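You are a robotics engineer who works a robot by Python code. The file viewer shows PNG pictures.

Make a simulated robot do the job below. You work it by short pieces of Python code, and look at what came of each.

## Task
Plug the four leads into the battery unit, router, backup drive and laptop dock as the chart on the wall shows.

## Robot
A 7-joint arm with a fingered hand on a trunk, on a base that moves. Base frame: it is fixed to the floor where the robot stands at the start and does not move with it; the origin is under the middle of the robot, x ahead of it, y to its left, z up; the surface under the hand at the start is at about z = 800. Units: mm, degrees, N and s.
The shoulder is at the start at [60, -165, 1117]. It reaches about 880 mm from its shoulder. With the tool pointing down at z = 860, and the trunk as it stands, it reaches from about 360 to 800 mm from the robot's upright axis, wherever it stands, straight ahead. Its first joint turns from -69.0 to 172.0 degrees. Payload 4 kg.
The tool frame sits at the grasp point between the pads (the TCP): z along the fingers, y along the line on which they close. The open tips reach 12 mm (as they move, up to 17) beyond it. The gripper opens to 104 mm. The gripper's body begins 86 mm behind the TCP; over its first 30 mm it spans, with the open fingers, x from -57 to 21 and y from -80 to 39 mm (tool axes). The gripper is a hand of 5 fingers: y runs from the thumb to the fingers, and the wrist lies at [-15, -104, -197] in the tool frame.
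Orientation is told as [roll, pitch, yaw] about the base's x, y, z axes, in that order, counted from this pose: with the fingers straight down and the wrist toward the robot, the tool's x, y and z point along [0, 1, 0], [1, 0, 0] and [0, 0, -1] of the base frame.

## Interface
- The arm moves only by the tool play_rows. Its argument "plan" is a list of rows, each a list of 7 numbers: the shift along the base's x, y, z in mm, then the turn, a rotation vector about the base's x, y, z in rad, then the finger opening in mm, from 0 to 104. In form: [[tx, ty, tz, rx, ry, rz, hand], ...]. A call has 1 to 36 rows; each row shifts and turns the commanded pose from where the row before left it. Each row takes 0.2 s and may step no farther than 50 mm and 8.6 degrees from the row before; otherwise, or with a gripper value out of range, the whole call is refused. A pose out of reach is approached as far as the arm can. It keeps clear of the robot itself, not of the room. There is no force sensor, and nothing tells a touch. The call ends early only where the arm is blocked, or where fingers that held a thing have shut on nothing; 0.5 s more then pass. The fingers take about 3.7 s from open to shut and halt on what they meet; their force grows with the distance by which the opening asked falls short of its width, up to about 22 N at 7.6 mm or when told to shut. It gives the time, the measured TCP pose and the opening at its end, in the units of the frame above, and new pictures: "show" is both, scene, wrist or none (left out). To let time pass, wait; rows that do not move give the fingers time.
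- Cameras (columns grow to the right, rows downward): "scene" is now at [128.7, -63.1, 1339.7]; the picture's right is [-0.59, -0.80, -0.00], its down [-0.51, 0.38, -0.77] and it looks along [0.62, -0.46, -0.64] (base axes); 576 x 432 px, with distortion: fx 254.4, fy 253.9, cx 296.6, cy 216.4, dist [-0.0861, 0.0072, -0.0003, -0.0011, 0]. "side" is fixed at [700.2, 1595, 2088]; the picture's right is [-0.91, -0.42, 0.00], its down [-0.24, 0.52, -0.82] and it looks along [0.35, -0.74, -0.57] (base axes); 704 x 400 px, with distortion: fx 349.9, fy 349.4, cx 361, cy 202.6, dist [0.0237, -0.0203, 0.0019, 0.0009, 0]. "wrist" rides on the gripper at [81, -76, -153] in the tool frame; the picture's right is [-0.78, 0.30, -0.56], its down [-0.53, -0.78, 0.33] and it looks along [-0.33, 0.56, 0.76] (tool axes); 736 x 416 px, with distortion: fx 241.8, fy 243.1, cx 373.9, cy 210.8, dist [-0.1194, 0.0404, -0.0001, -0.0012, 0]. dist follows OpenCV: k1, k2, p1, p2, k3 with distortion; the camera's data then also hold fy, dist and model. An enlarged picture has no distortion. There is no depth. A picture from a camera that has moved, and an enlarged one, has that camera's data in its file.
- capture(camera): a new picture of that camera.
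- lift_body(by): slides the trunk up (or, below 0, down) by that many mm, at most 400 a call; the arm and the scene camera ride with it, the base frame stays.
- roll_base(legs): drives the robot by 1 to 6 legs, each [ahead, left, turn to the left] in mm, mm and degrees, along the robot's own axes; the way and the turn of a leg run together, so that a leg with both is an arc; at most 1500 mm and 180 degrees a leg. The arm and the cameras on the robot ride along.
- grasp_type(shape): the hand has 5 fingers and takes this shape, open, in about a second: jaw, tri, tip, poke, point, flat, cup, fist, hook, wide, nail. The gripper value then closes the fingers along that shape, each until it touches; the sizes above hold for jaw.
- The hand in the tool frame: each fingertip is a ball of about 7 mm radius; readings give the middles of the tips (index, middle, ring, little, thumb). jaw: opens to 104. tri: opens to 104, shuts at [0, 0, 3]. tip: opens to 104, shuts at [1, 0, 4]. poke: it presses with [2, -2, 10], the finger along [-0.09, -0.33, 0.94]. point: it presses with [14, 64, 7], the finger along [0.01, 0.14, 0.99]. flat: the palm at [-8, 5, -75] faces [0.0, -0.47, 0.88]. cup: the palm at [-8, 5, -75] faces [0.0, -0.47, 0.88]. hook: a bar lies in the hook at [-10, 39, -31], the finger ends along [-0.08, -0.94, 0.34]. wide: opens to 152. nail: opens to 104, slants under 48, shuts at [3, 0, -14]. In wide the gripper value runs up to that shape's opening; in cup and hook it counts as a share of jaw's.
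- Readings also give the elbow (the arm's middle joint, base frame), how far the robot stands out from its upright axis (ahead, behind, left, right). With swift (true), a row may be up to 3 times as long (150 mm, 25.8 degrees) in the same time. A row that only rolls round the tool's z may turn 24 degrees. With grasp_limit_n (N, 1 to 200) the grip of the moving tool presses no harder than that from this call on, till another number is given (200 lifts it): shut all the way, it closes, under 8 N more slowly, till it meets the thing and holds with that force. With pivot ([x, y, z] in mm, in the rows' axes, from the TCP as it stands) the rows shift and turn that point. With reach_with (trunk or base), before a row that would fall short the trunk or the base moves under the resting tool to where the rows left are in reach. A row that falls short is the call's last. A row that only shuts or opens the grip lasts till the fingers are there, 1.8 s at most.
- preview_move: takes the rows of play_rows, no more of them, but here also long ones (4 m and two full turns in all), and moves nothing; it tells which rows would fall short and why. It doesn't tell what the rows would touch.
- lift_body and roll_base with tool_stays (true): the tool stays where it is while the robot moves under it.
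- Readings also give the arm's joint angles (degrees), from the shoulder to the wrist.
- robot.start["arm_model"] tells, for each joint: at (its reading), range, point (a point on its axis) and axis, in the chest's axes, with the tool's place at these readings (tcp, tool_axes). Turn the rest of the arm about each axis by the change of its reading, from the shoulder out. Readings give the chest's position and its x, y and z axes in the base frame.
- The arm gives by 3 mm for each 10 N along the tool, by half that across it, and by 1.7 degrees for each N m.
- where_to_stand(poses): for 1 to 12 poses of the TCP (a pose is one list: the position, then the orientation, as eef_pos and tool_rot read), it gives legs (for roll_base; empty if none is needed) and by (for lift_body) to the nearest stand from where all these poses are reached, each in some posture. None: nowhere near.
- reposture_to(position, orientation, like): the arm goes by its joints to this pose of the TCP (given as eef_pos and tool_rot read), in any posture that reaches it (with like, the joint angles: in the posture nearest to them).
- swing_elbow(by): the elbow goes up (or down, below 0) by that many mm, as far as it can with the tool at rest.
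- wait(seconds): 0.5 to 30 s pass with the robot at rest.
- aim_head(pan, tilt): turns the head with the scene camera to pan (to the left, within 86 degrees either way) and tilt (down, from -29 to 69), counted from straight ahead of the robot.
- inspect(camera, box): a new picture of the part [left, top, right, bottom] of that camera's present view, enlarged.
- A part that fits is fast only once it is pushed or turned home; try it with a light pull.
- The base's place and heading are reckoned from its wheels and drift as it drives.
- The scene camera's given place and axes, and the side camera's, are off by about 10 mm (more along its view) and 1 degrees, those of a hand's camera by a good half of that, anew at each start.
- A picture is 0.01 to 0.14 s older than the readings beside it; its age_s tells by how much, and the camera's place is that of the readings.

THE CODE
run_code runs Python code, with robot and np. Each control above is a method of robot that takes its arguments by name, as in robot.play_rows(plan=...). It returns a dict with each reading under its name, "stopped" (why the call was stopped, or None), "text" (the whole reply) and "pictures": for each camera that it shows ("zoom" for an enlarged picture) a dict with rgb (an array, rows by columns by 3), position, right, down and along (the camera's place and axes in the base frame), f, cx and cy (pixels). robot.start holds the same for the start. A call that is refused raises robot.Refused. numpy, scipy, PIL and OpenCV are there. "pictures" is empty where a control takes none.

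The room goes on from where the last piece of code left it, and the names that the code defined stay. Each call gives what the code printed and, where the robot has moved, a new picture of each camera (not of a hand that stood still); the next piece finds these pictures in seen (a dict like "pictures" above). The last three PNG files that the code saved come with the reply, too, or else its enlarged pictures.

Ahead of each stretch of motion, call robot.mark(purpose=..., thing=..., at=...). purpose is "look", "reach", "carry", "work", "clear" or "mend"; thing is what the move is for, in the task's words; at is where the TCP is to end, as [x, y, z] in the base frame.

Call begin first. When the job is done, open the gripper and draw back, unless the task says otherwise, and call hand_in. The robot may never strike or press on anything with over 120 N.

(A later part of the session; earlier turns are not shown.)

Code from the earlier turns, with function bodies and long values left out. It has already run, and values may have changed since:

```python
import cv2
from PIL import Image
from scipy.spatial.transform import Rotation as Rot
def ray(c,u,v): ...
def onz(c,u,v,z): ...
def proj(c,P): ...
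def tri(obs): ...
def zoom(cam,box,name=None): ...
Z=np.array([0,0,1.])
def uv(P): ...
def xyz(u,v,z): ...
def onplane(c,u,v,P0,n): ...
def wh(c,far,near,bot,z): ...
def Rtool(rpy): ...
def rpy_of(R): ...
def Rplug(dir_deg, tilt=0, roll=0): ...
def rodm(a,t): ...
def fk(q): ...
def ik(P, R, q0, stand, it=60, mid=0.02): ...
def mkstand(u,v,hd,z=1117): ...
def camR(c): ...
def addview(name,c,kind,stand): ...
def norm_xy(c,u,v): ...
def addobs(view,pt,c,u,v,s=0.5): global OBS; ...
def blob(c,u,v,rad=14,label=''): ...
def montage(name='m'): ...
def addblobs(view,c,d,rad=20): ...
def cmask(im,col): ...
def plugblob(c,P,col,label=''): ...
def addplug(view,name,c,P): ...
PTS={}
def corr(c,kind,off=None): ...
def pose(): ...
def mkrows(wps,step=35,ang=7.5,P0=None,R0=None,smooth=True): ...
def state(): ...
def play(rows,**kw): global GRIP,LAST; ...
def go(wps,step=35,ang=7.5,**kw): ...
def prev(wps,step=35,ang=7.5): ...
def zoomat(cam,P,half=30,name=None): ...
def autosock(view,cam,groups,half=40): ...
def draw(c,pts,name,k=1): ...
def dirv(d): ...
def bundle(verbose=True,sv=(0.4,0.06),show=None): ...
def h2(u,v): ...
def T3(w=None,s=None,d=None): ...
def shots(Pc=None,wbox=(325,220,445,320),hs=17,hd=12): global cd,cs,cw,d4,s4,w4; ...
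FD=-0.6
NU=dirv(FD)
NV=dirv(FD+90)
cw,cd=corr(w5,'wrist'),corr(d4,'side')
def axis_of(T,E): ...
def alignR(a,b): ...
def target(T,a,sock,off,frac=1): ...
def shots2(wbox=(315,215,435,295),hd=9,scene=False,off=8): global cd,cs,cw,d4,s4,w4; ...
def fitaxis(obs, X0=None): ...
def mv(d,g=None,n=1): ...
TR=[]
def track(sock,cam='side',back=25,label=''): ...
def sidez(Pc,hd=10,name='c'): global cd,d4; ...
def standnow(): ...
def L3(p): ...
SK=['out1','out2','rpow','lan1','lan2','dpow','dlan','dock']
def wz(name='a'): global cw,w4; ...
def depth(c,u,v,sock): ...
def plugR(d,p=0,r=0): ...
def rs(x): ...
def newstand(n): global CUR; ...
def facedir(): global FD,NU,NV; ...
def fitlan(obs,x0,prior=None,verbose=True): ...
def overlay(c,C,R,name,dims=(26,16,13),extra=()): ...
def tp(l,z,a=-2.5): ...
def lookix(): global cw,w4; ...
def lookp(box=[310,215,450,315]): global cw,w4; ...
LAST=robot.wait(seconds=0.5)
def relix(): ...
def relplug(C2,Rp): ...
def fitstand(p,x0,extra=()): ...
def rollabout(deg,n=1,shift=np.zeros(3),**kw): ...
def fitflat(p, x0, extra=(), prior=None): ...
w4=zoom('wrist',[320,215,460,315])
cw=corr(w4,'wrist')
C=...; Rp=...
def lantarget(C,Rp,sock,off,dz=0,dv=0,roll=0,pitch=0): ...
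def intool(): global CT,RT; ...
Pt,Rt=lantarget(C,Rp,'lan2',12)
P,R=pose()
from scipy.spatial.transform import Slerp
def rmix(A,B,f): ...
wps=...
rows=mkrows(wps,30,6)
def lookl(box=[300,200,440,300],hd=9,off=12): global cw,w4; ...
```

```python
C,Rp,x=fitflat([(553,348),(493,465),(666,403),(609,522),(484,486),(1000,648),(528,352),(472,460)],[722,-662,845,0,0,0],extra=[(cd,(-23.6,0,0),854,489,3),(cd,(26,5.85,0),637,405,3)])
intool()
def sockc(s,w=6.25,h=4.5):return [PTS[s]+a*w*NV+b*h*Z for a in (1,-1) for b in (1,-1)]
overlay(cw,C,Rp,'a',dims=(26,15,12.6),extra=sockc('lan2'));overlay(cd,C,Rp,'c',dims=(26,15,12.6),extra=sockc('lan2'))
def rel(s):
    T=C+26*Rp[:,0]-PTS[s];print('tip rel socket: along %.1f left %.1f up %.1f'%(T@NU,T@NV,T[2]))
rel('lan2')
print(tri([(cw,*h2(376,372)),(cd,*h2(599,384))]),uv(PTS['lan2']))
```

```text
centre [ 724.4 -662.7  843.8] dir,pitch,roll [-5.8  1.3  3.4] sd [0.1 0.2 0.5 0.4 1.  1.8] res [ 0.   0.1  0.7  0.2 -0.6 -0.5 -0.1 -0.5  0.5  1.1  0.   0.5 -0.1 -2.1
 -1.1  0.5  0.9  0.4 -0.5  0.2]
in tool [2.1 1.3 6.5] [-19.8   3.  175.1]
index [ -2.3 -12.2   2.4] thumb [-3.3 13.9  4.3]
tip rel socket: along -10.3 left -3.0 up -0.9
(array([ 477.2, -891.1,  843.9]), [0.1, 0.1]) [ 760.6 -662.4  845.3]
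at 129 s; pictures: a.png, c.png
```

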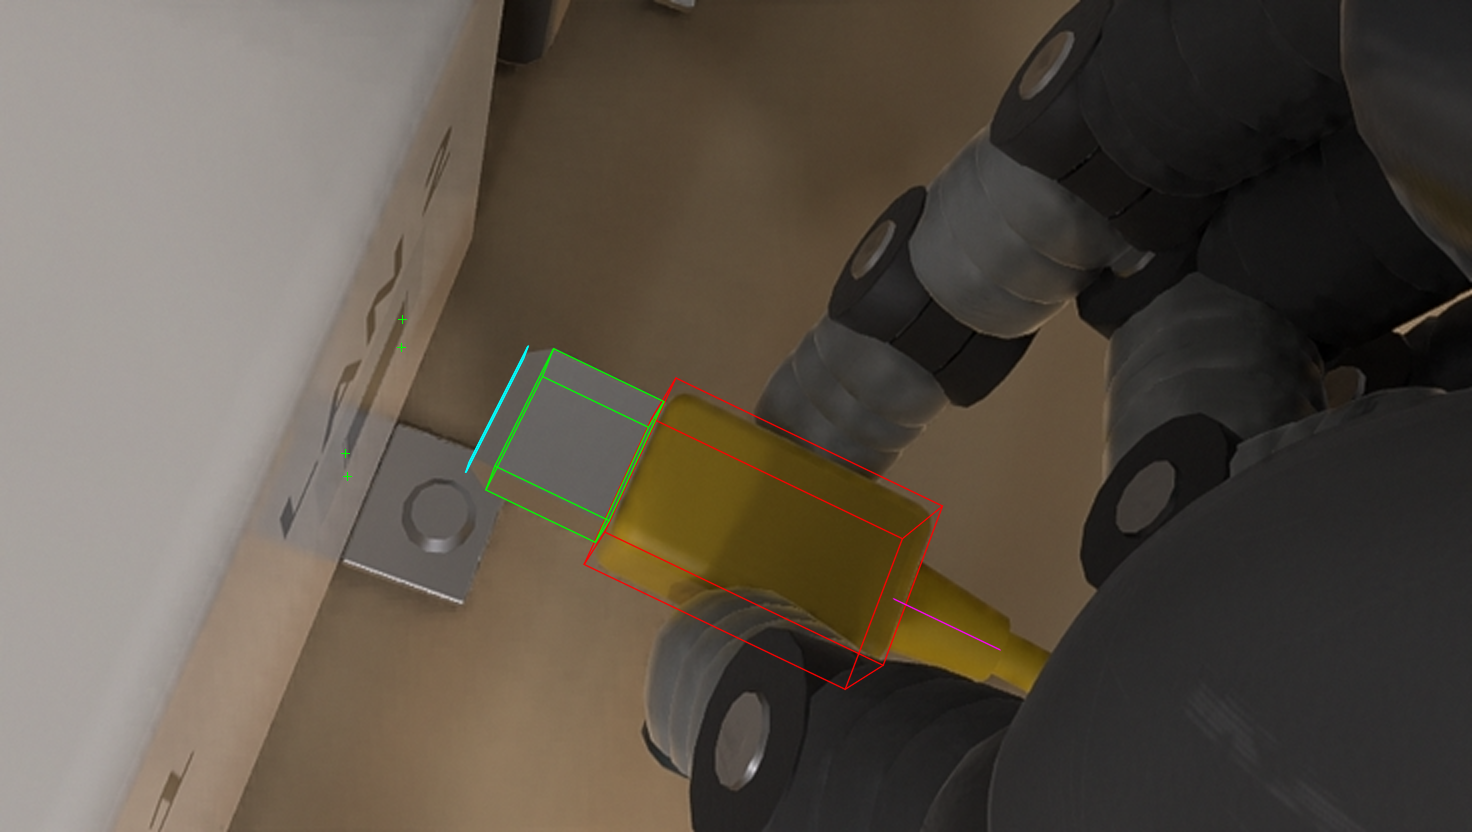

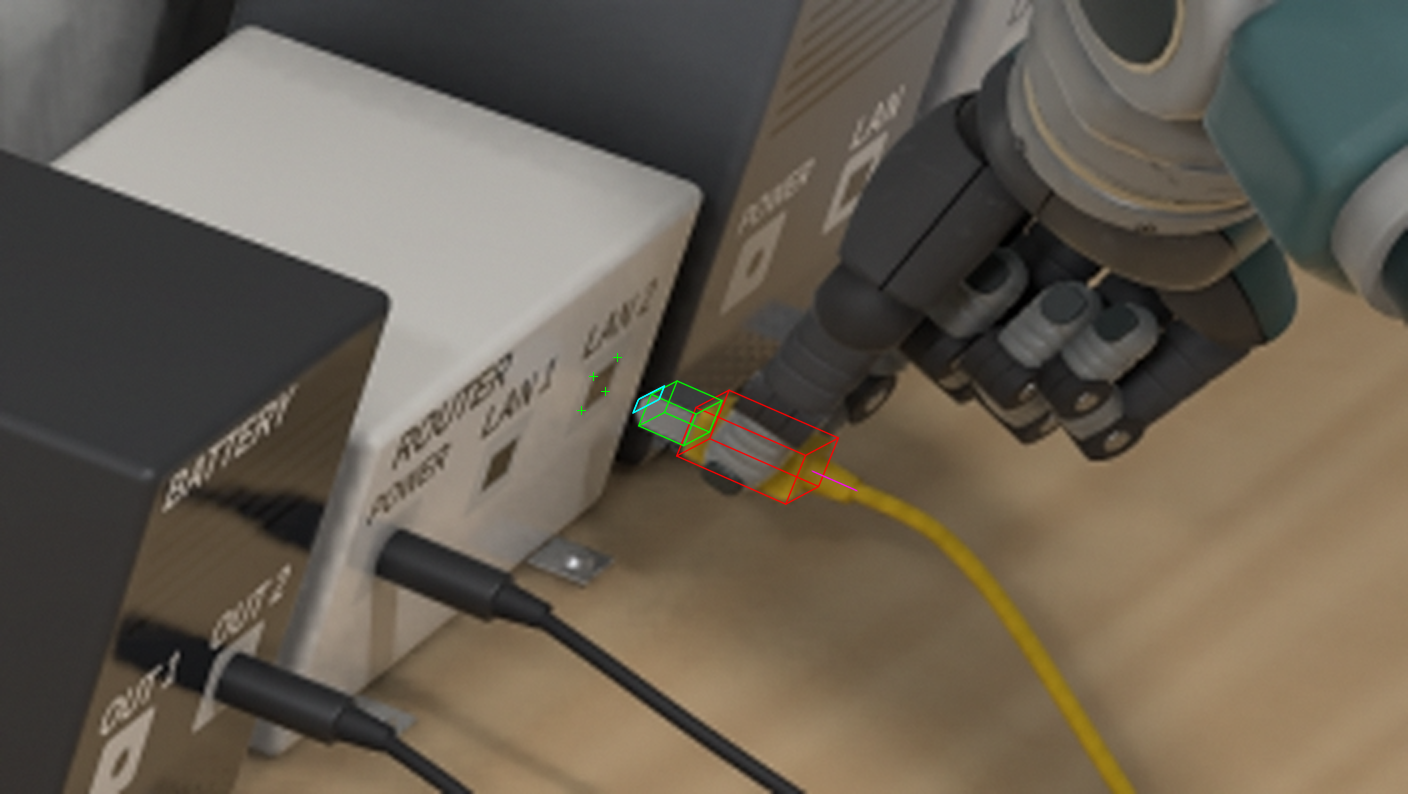

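```python
PTS0={k:PTS[k].copy() for k in SK}
PTS['lan2']=tri([(cw,*h2(376,374)),(cd,*h2(599,384))])[0];rel('lan2')
Pt,Rt=lantarget(C,Rp,'lan2',2)
go([(Pt,Rt)],8,4)
lookl()
```

```text
tip rel socket: along -11.0 left -0.7 up 0.4
t 130.6 stopped None uvz [ 730.7 -663.5  850.4] rot [20.0, 4.8, -108.2] gap 13.4 tips [0.5, 13.1, 2.2] [0.7, -13.1, 2.7] q [34.3, 28.6, 45.9, 64.6, -24.2, -73.8, 61.1] elbow [ 380.2 -409.   961.6] base [-21.1, -170.5, -0.2] chest [-21.4, -176.4, 1197.7]
 err [1.63 0.28 0.93] [-0.11  0.02 -0.  ]
at 131 s; pictures: scene, wrist, side, a.png, c.png
```

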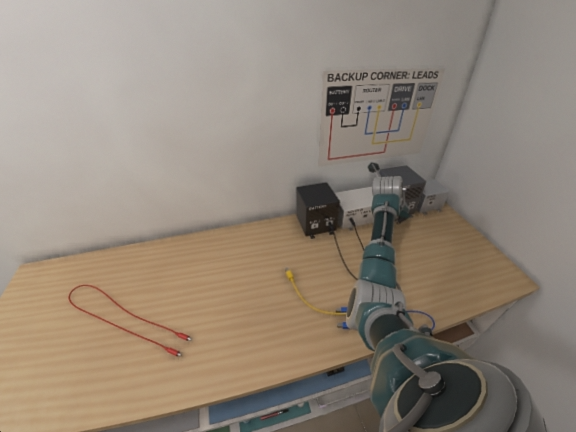

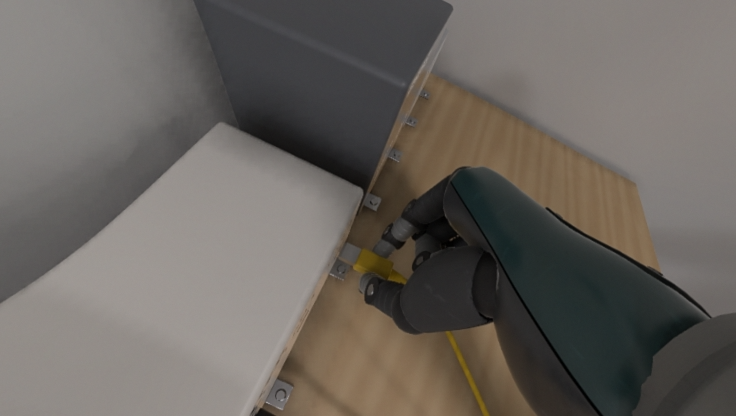

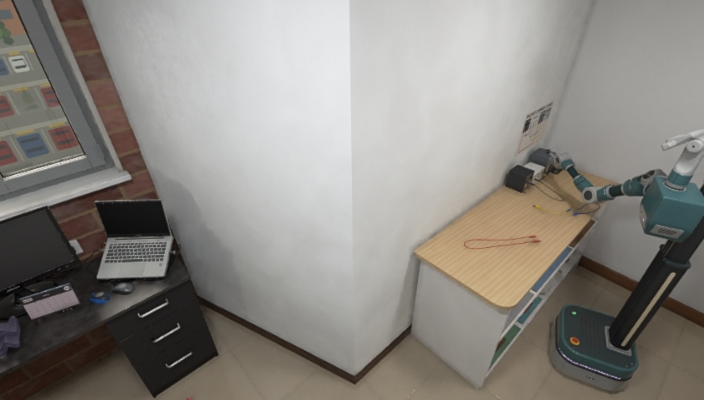

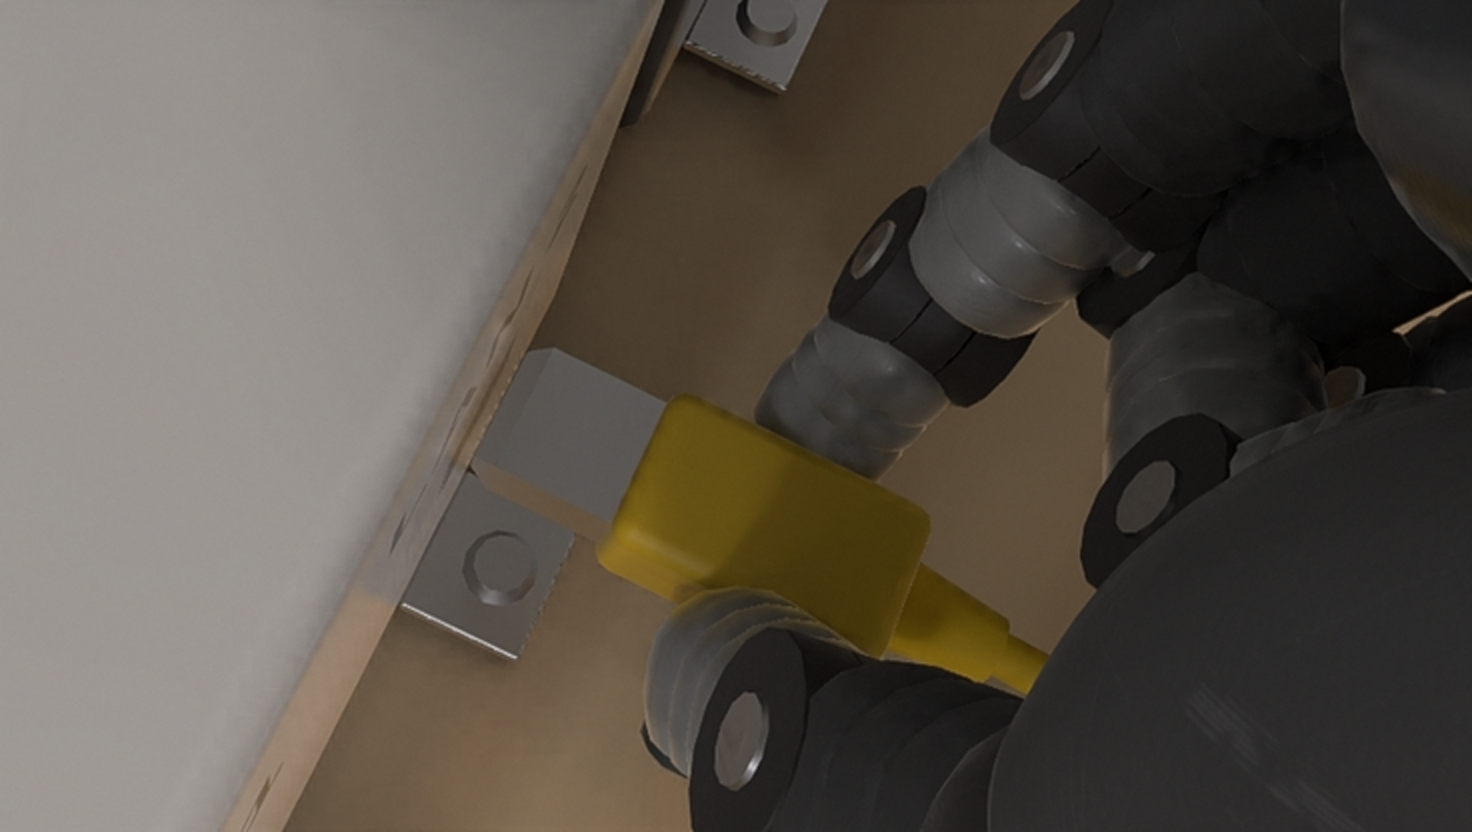

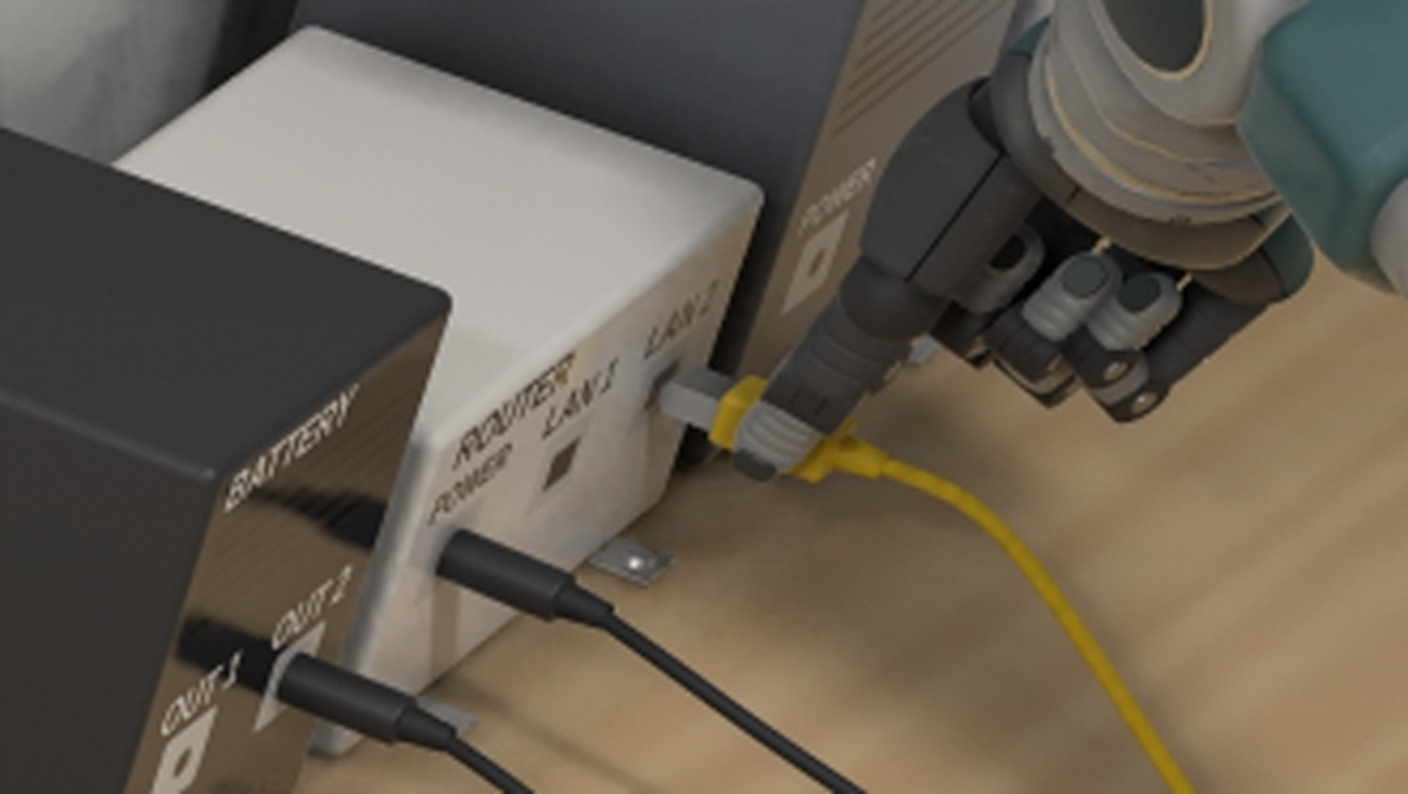

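```python
C,Rp,x=fitflat([(553,348),(493,465),(666,403),(609,522),(484,486),(1000,648),(528,352),(472,460)],[732,-662,845,0,0,0],extra=[(cd,(-23.6,0,0),882,466,3),(cd,(26,5.85,0),659,396,3)])
intool();rel('lan2')
def enh(c,name,k=2,lo=1,hi=99,pts=(),crop=None):
    im=c['rgb'].astype(np.float32);g=im.mean(2);a,b=np.percentile(g,[lo,hi]);im=np.clip((im-a)/(b-a),0,1)*255
    d=dict(c);d['rgb']=im.astype(np.uint8);draw(d,pts,name,k)
z=corr(zoom('wrist',[325,238,375,266]),'wrist');enh(z,'a',hi=70,pts=sockc('lan2'))
zs=zoomat('scene',PTS['lan2']-10*NU,12);draw(zs,[],'b',2)
def crop(c,P,r,name,k=6,pts=()):
    u,v=proj(c,P);M=np.array([[k,0,k*r*1.5-k*u],[0,k,k*r-k*v]]);im=cv2.warpAffine(c['rgb'],M,(int(3*k*r),int(2*k*r)),flags=cv2.INTER_CUBIC)
    for p in pts:
        q=M@np.r_[proj(c,p),1];cv2.drawMarker(im,(int(round(q[0])),int(round(q[1]))),(0,255,0),cv2.MARKER_CROSS,7,1)
    Image.fromarray(im).save(name+'.png')
def nosec(d):return [C+Rp@np.array([d,a*5.85,b*4.1]) for a in (1,-1) for b in (1,-1)]
crop(cd,PTS['lan2']-5*NU,40,'c',8,nosec(26-(C+26*Rp[:,0]-PTS['lan2'])@NU))
```

```text
centre [ 733.5 -665.6  843.7] dir,pitch,roll [-0.6 -0.3 -0.4] sd [0.1 0.2 0.5 0.4 1.  1.9] res [ 0.1  0.4  0.7  0.2 -0.8 -0.4 -0.4 -0.6  0.7  1.  -0.9  0.4  0.  -1.9
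 -0.9  0.4  2.  -0.  -0.2 -0. ]
in tool [0.3 2.7 7. ] [-20.1   3.1 174.8]
index [ -0.9 -10.8   3.6] thumb [-1.9 15.3  5.6]
tip rel socket: along -1.8 left -1.1 up -0.5
at 131 s; pictures: a.png, b.png, c.png
```

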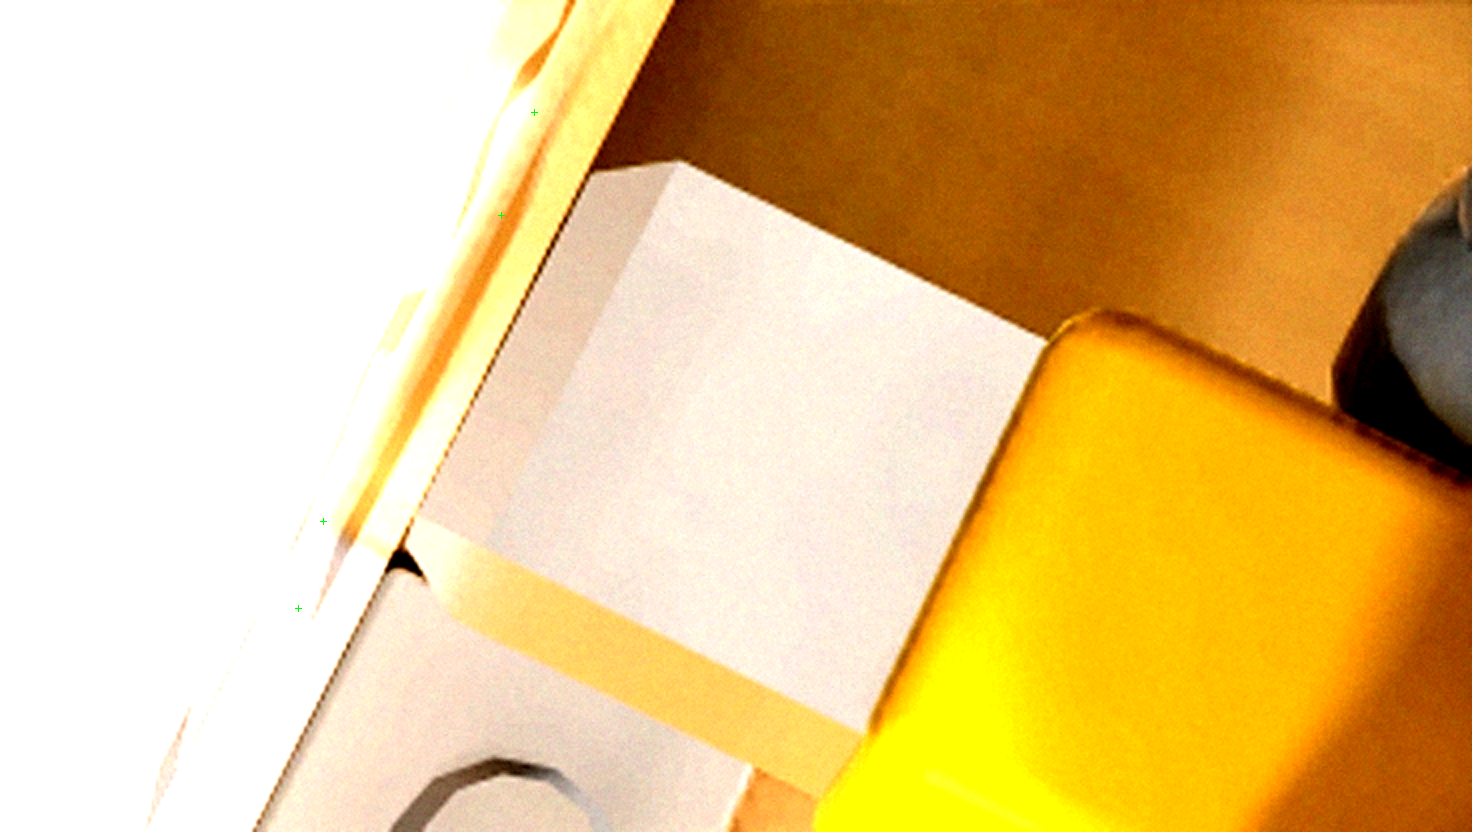

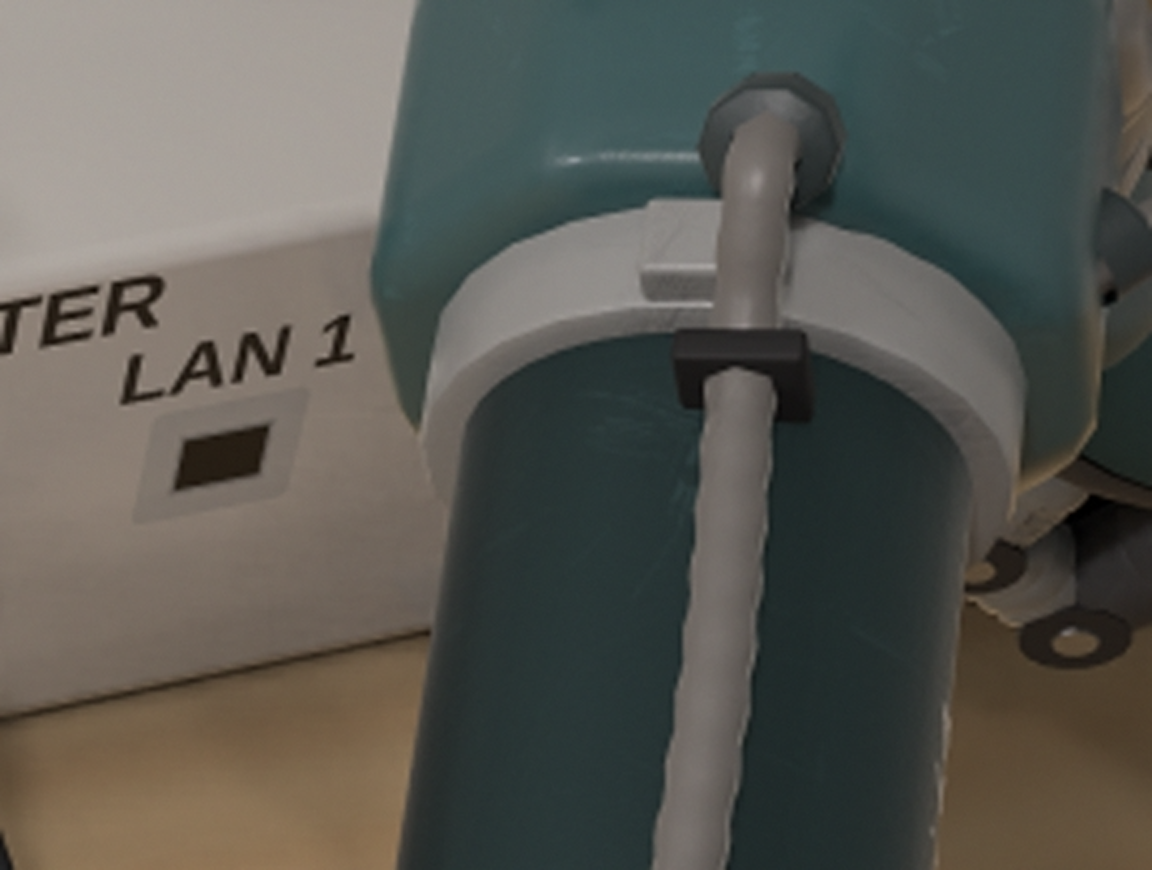

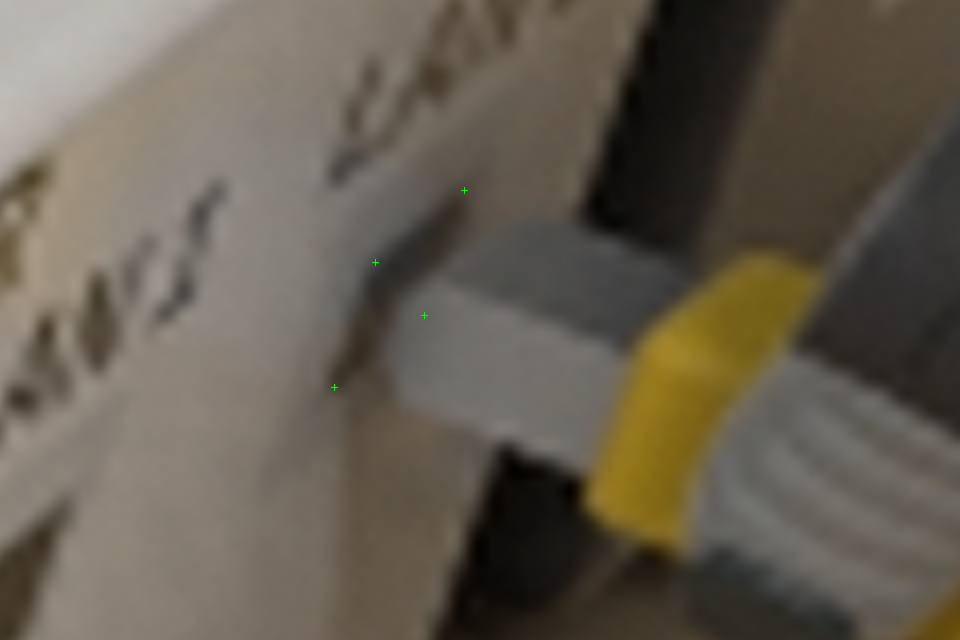

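```python
robot.mark(purpose='work',thing='yellow lead into router LAN 2',at=L3(pose()[0]+19*NU))
TR.clear();track('lan2',label='0')
play(mv(2*NU+0.3*NV)+mv(10*NU,n=5));track('lan2',label='12');lookl()
```

```text
t 132.2 stopped None uvz [ 739.3 -665.   849.6] rot [20.0, 4.8, -108.4] gap 14.3 tips [0.5, 13.1, 2.2] [0.1, -11.6, 2.2] q [36.3, 29.5, 44.8, 61.0, -25.2, -72.6, 62.3] elbow [ 386.9 -407.8  970.4] base [-21.2, -170.5, -0.2] chest [-22.2, -178.7, 1197.0]
at 132 s; pictures: scene, wrist, side, t.png, a.png, c.png
```

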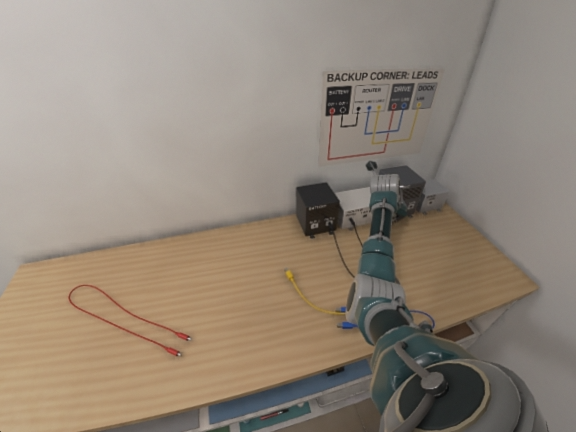

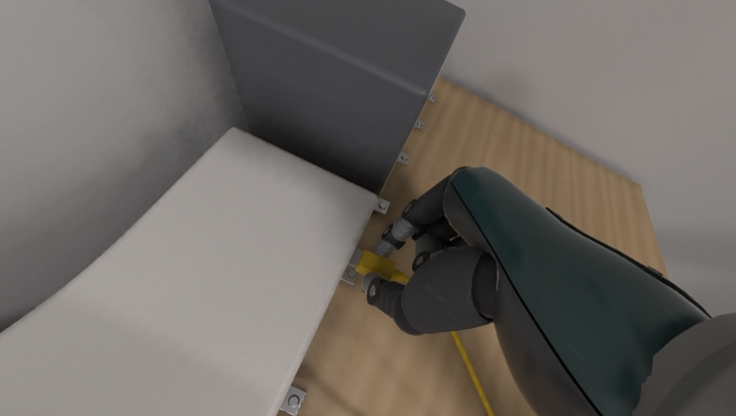

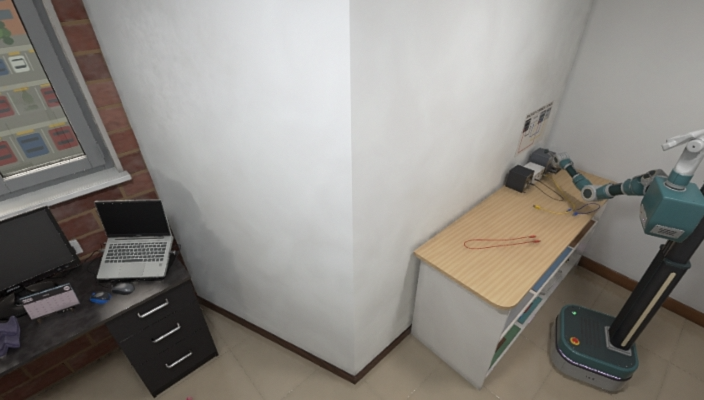

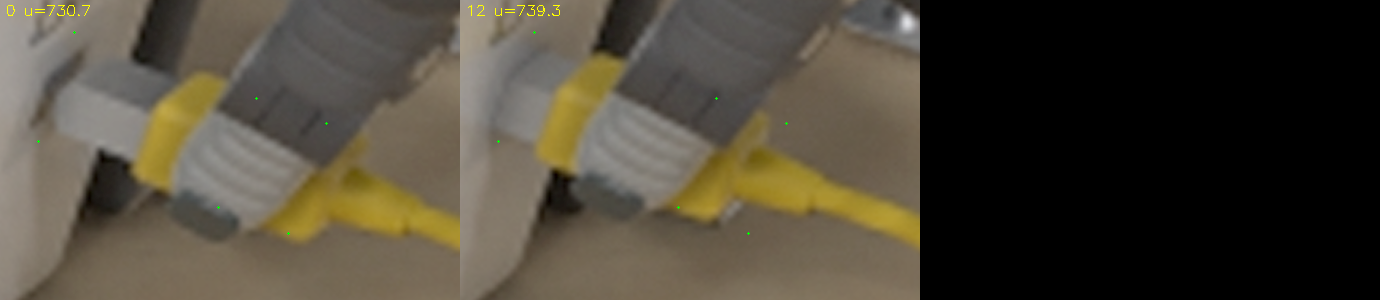

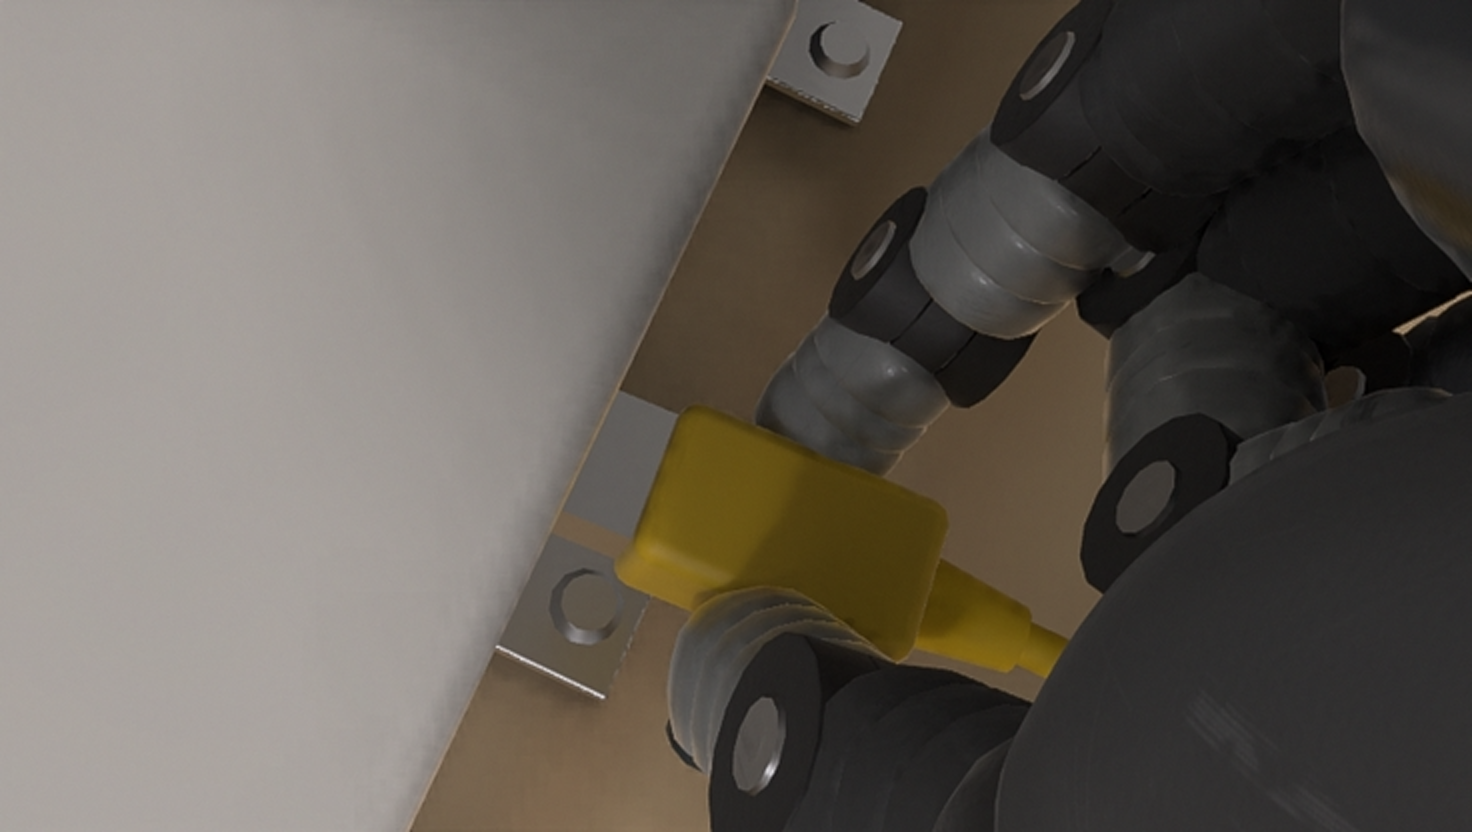

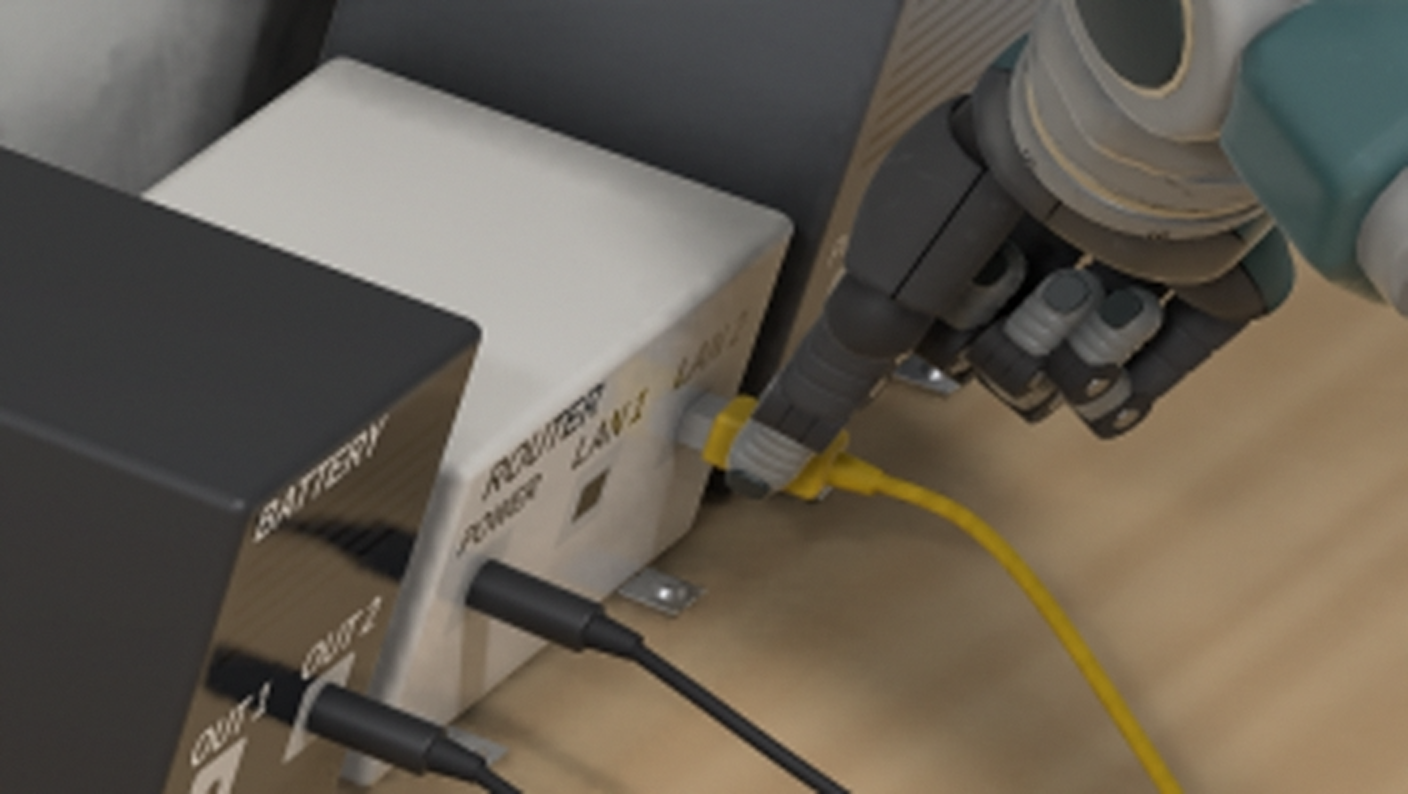

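```python
play(mv(2*NV+1*NU,n=2)+mv(8*NU+1.0*NV,n=4),grasp_limit_n=200);track('lan2',label='21');lookl()
```

```text
t 133.9 stopped None uvz [ 743.9 -663.4  849.9] rot [19.7, 4.6, -108.7] gap 13.0 tips [0.5, 13.1, 2.2] [-1.8, -11.2, 2.1] q [37.7, 30.0, 43.9, 58.7, -26.2, -72.1, 63.4] elbow [ 390.7 -409.4  977.8] base [-21.2, -170.5, -0.2] chest [-23.3, -177.7, 1196.0]
at 134 s; pictures: scene, wrist, side, t.png, a.png, c.png
```

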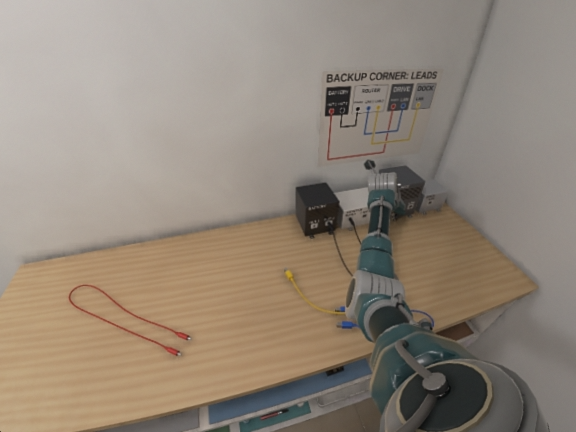

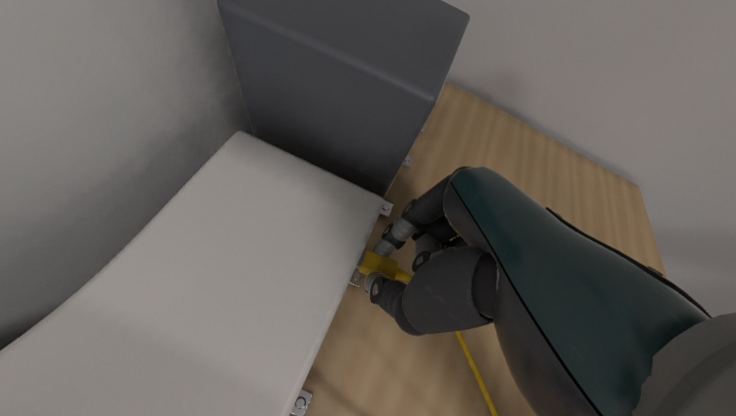

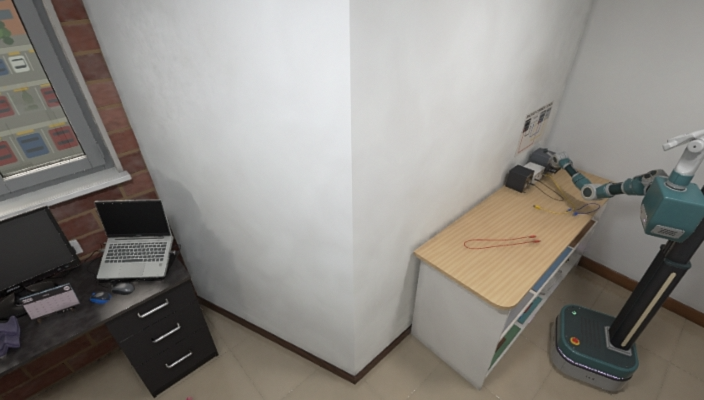

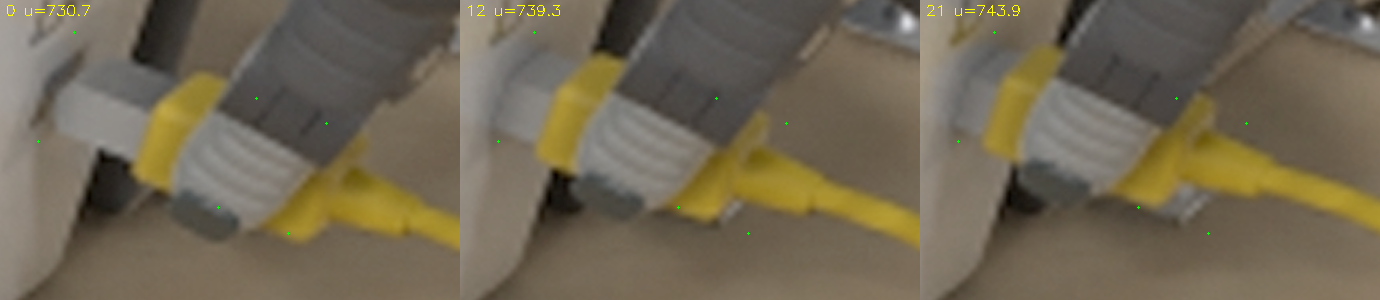

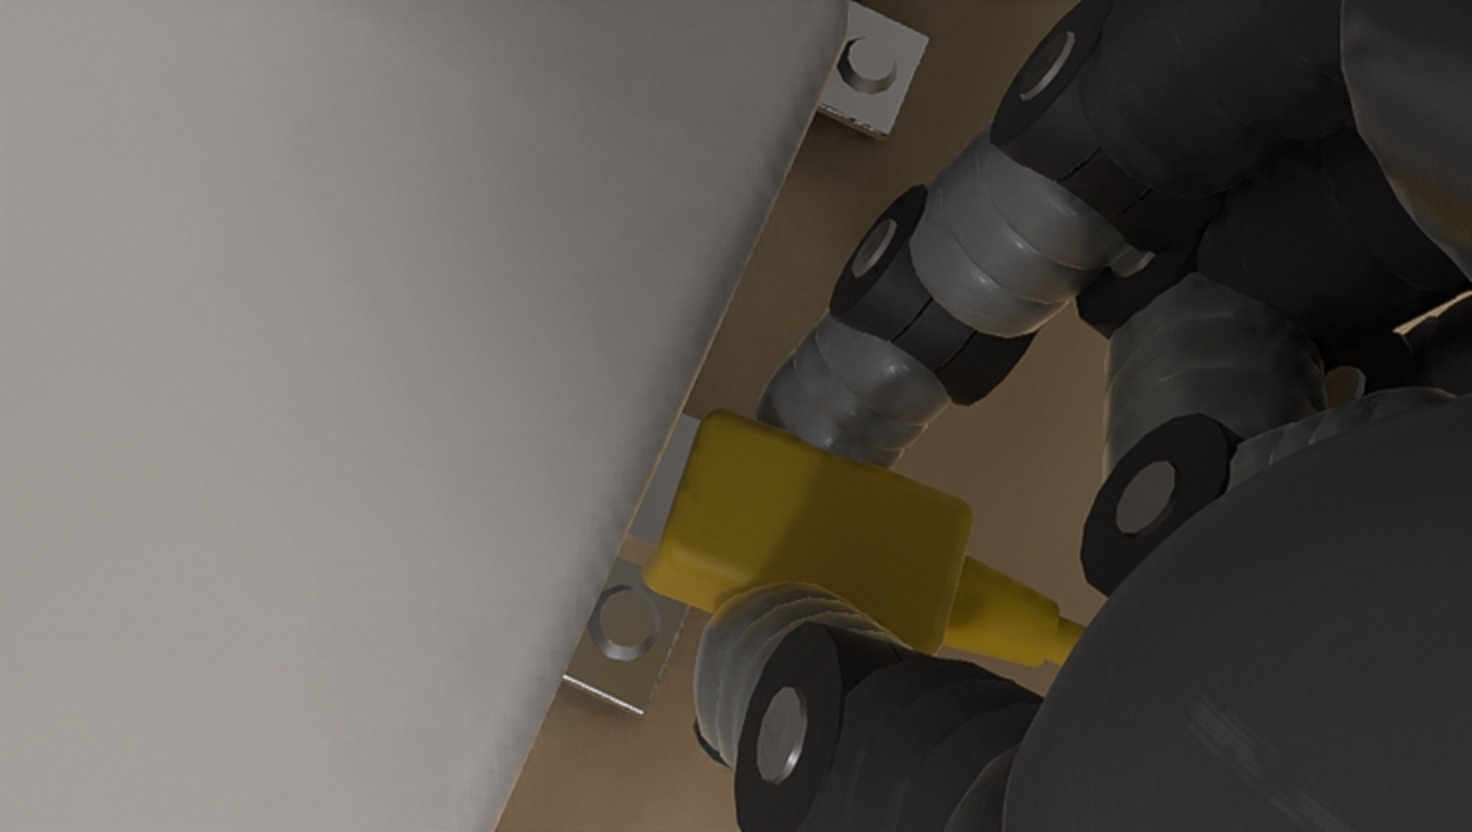

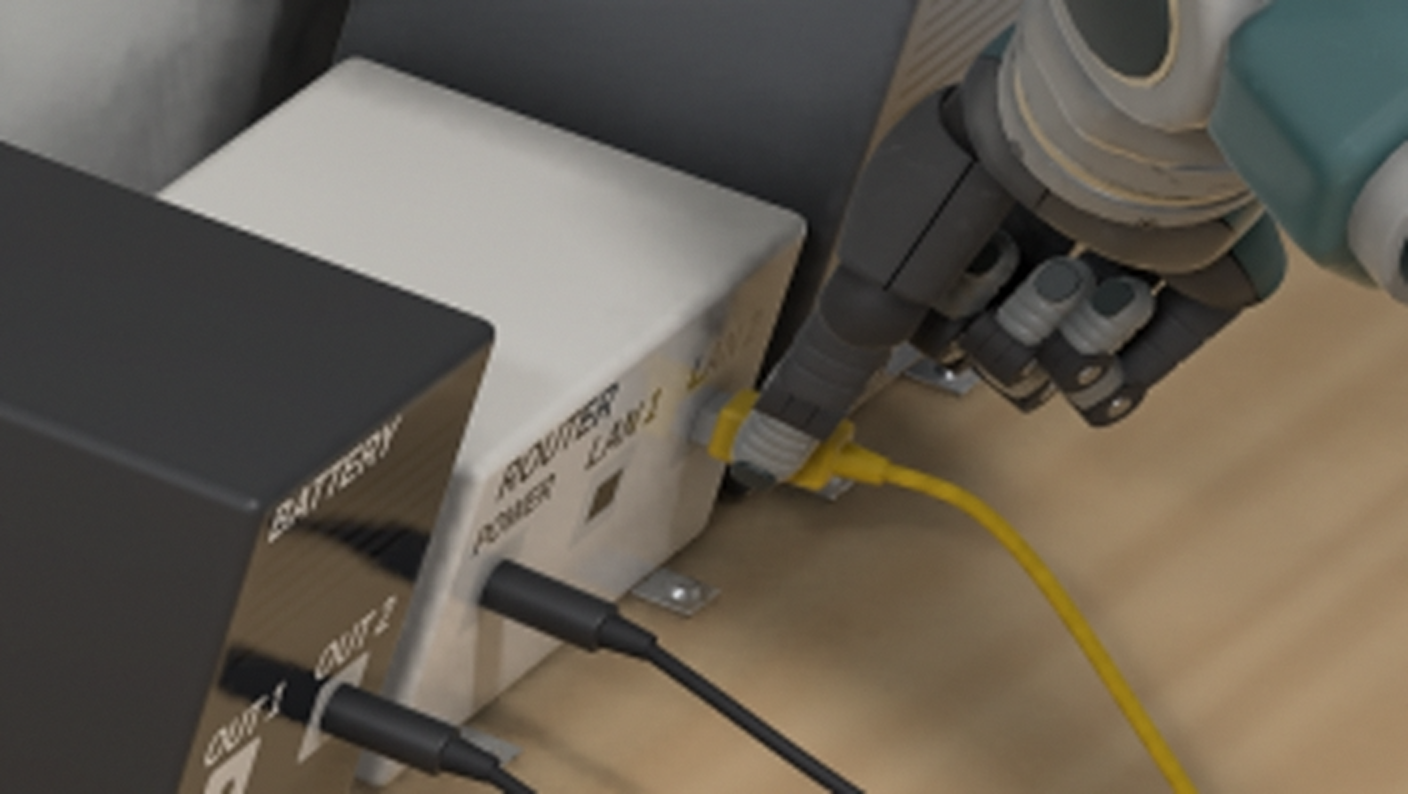

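```python
play(mv(4*NV,n=3));track('lan2',label='21 L4');lookl()
```

```text
t 134.8 stopped None uvz [ 748.  -660.2  850. ] rot [19.8, 4.6, -108.6] gap 12.5 tips [0.0, 14.2, 3.7] [-0.1, -10.5, 1.9] q [37.8, 29.6, 43.6, 59.0, -26.5, -72.1, 63.7] elbow [ 391.3 -404.2  979.8] base [-21.1, -170.6, -0.2] chest [-22.4, -178.3, 1198.4]
at 135 s; pictures: scene, wrist, side, t.png, a.png, c.png
```

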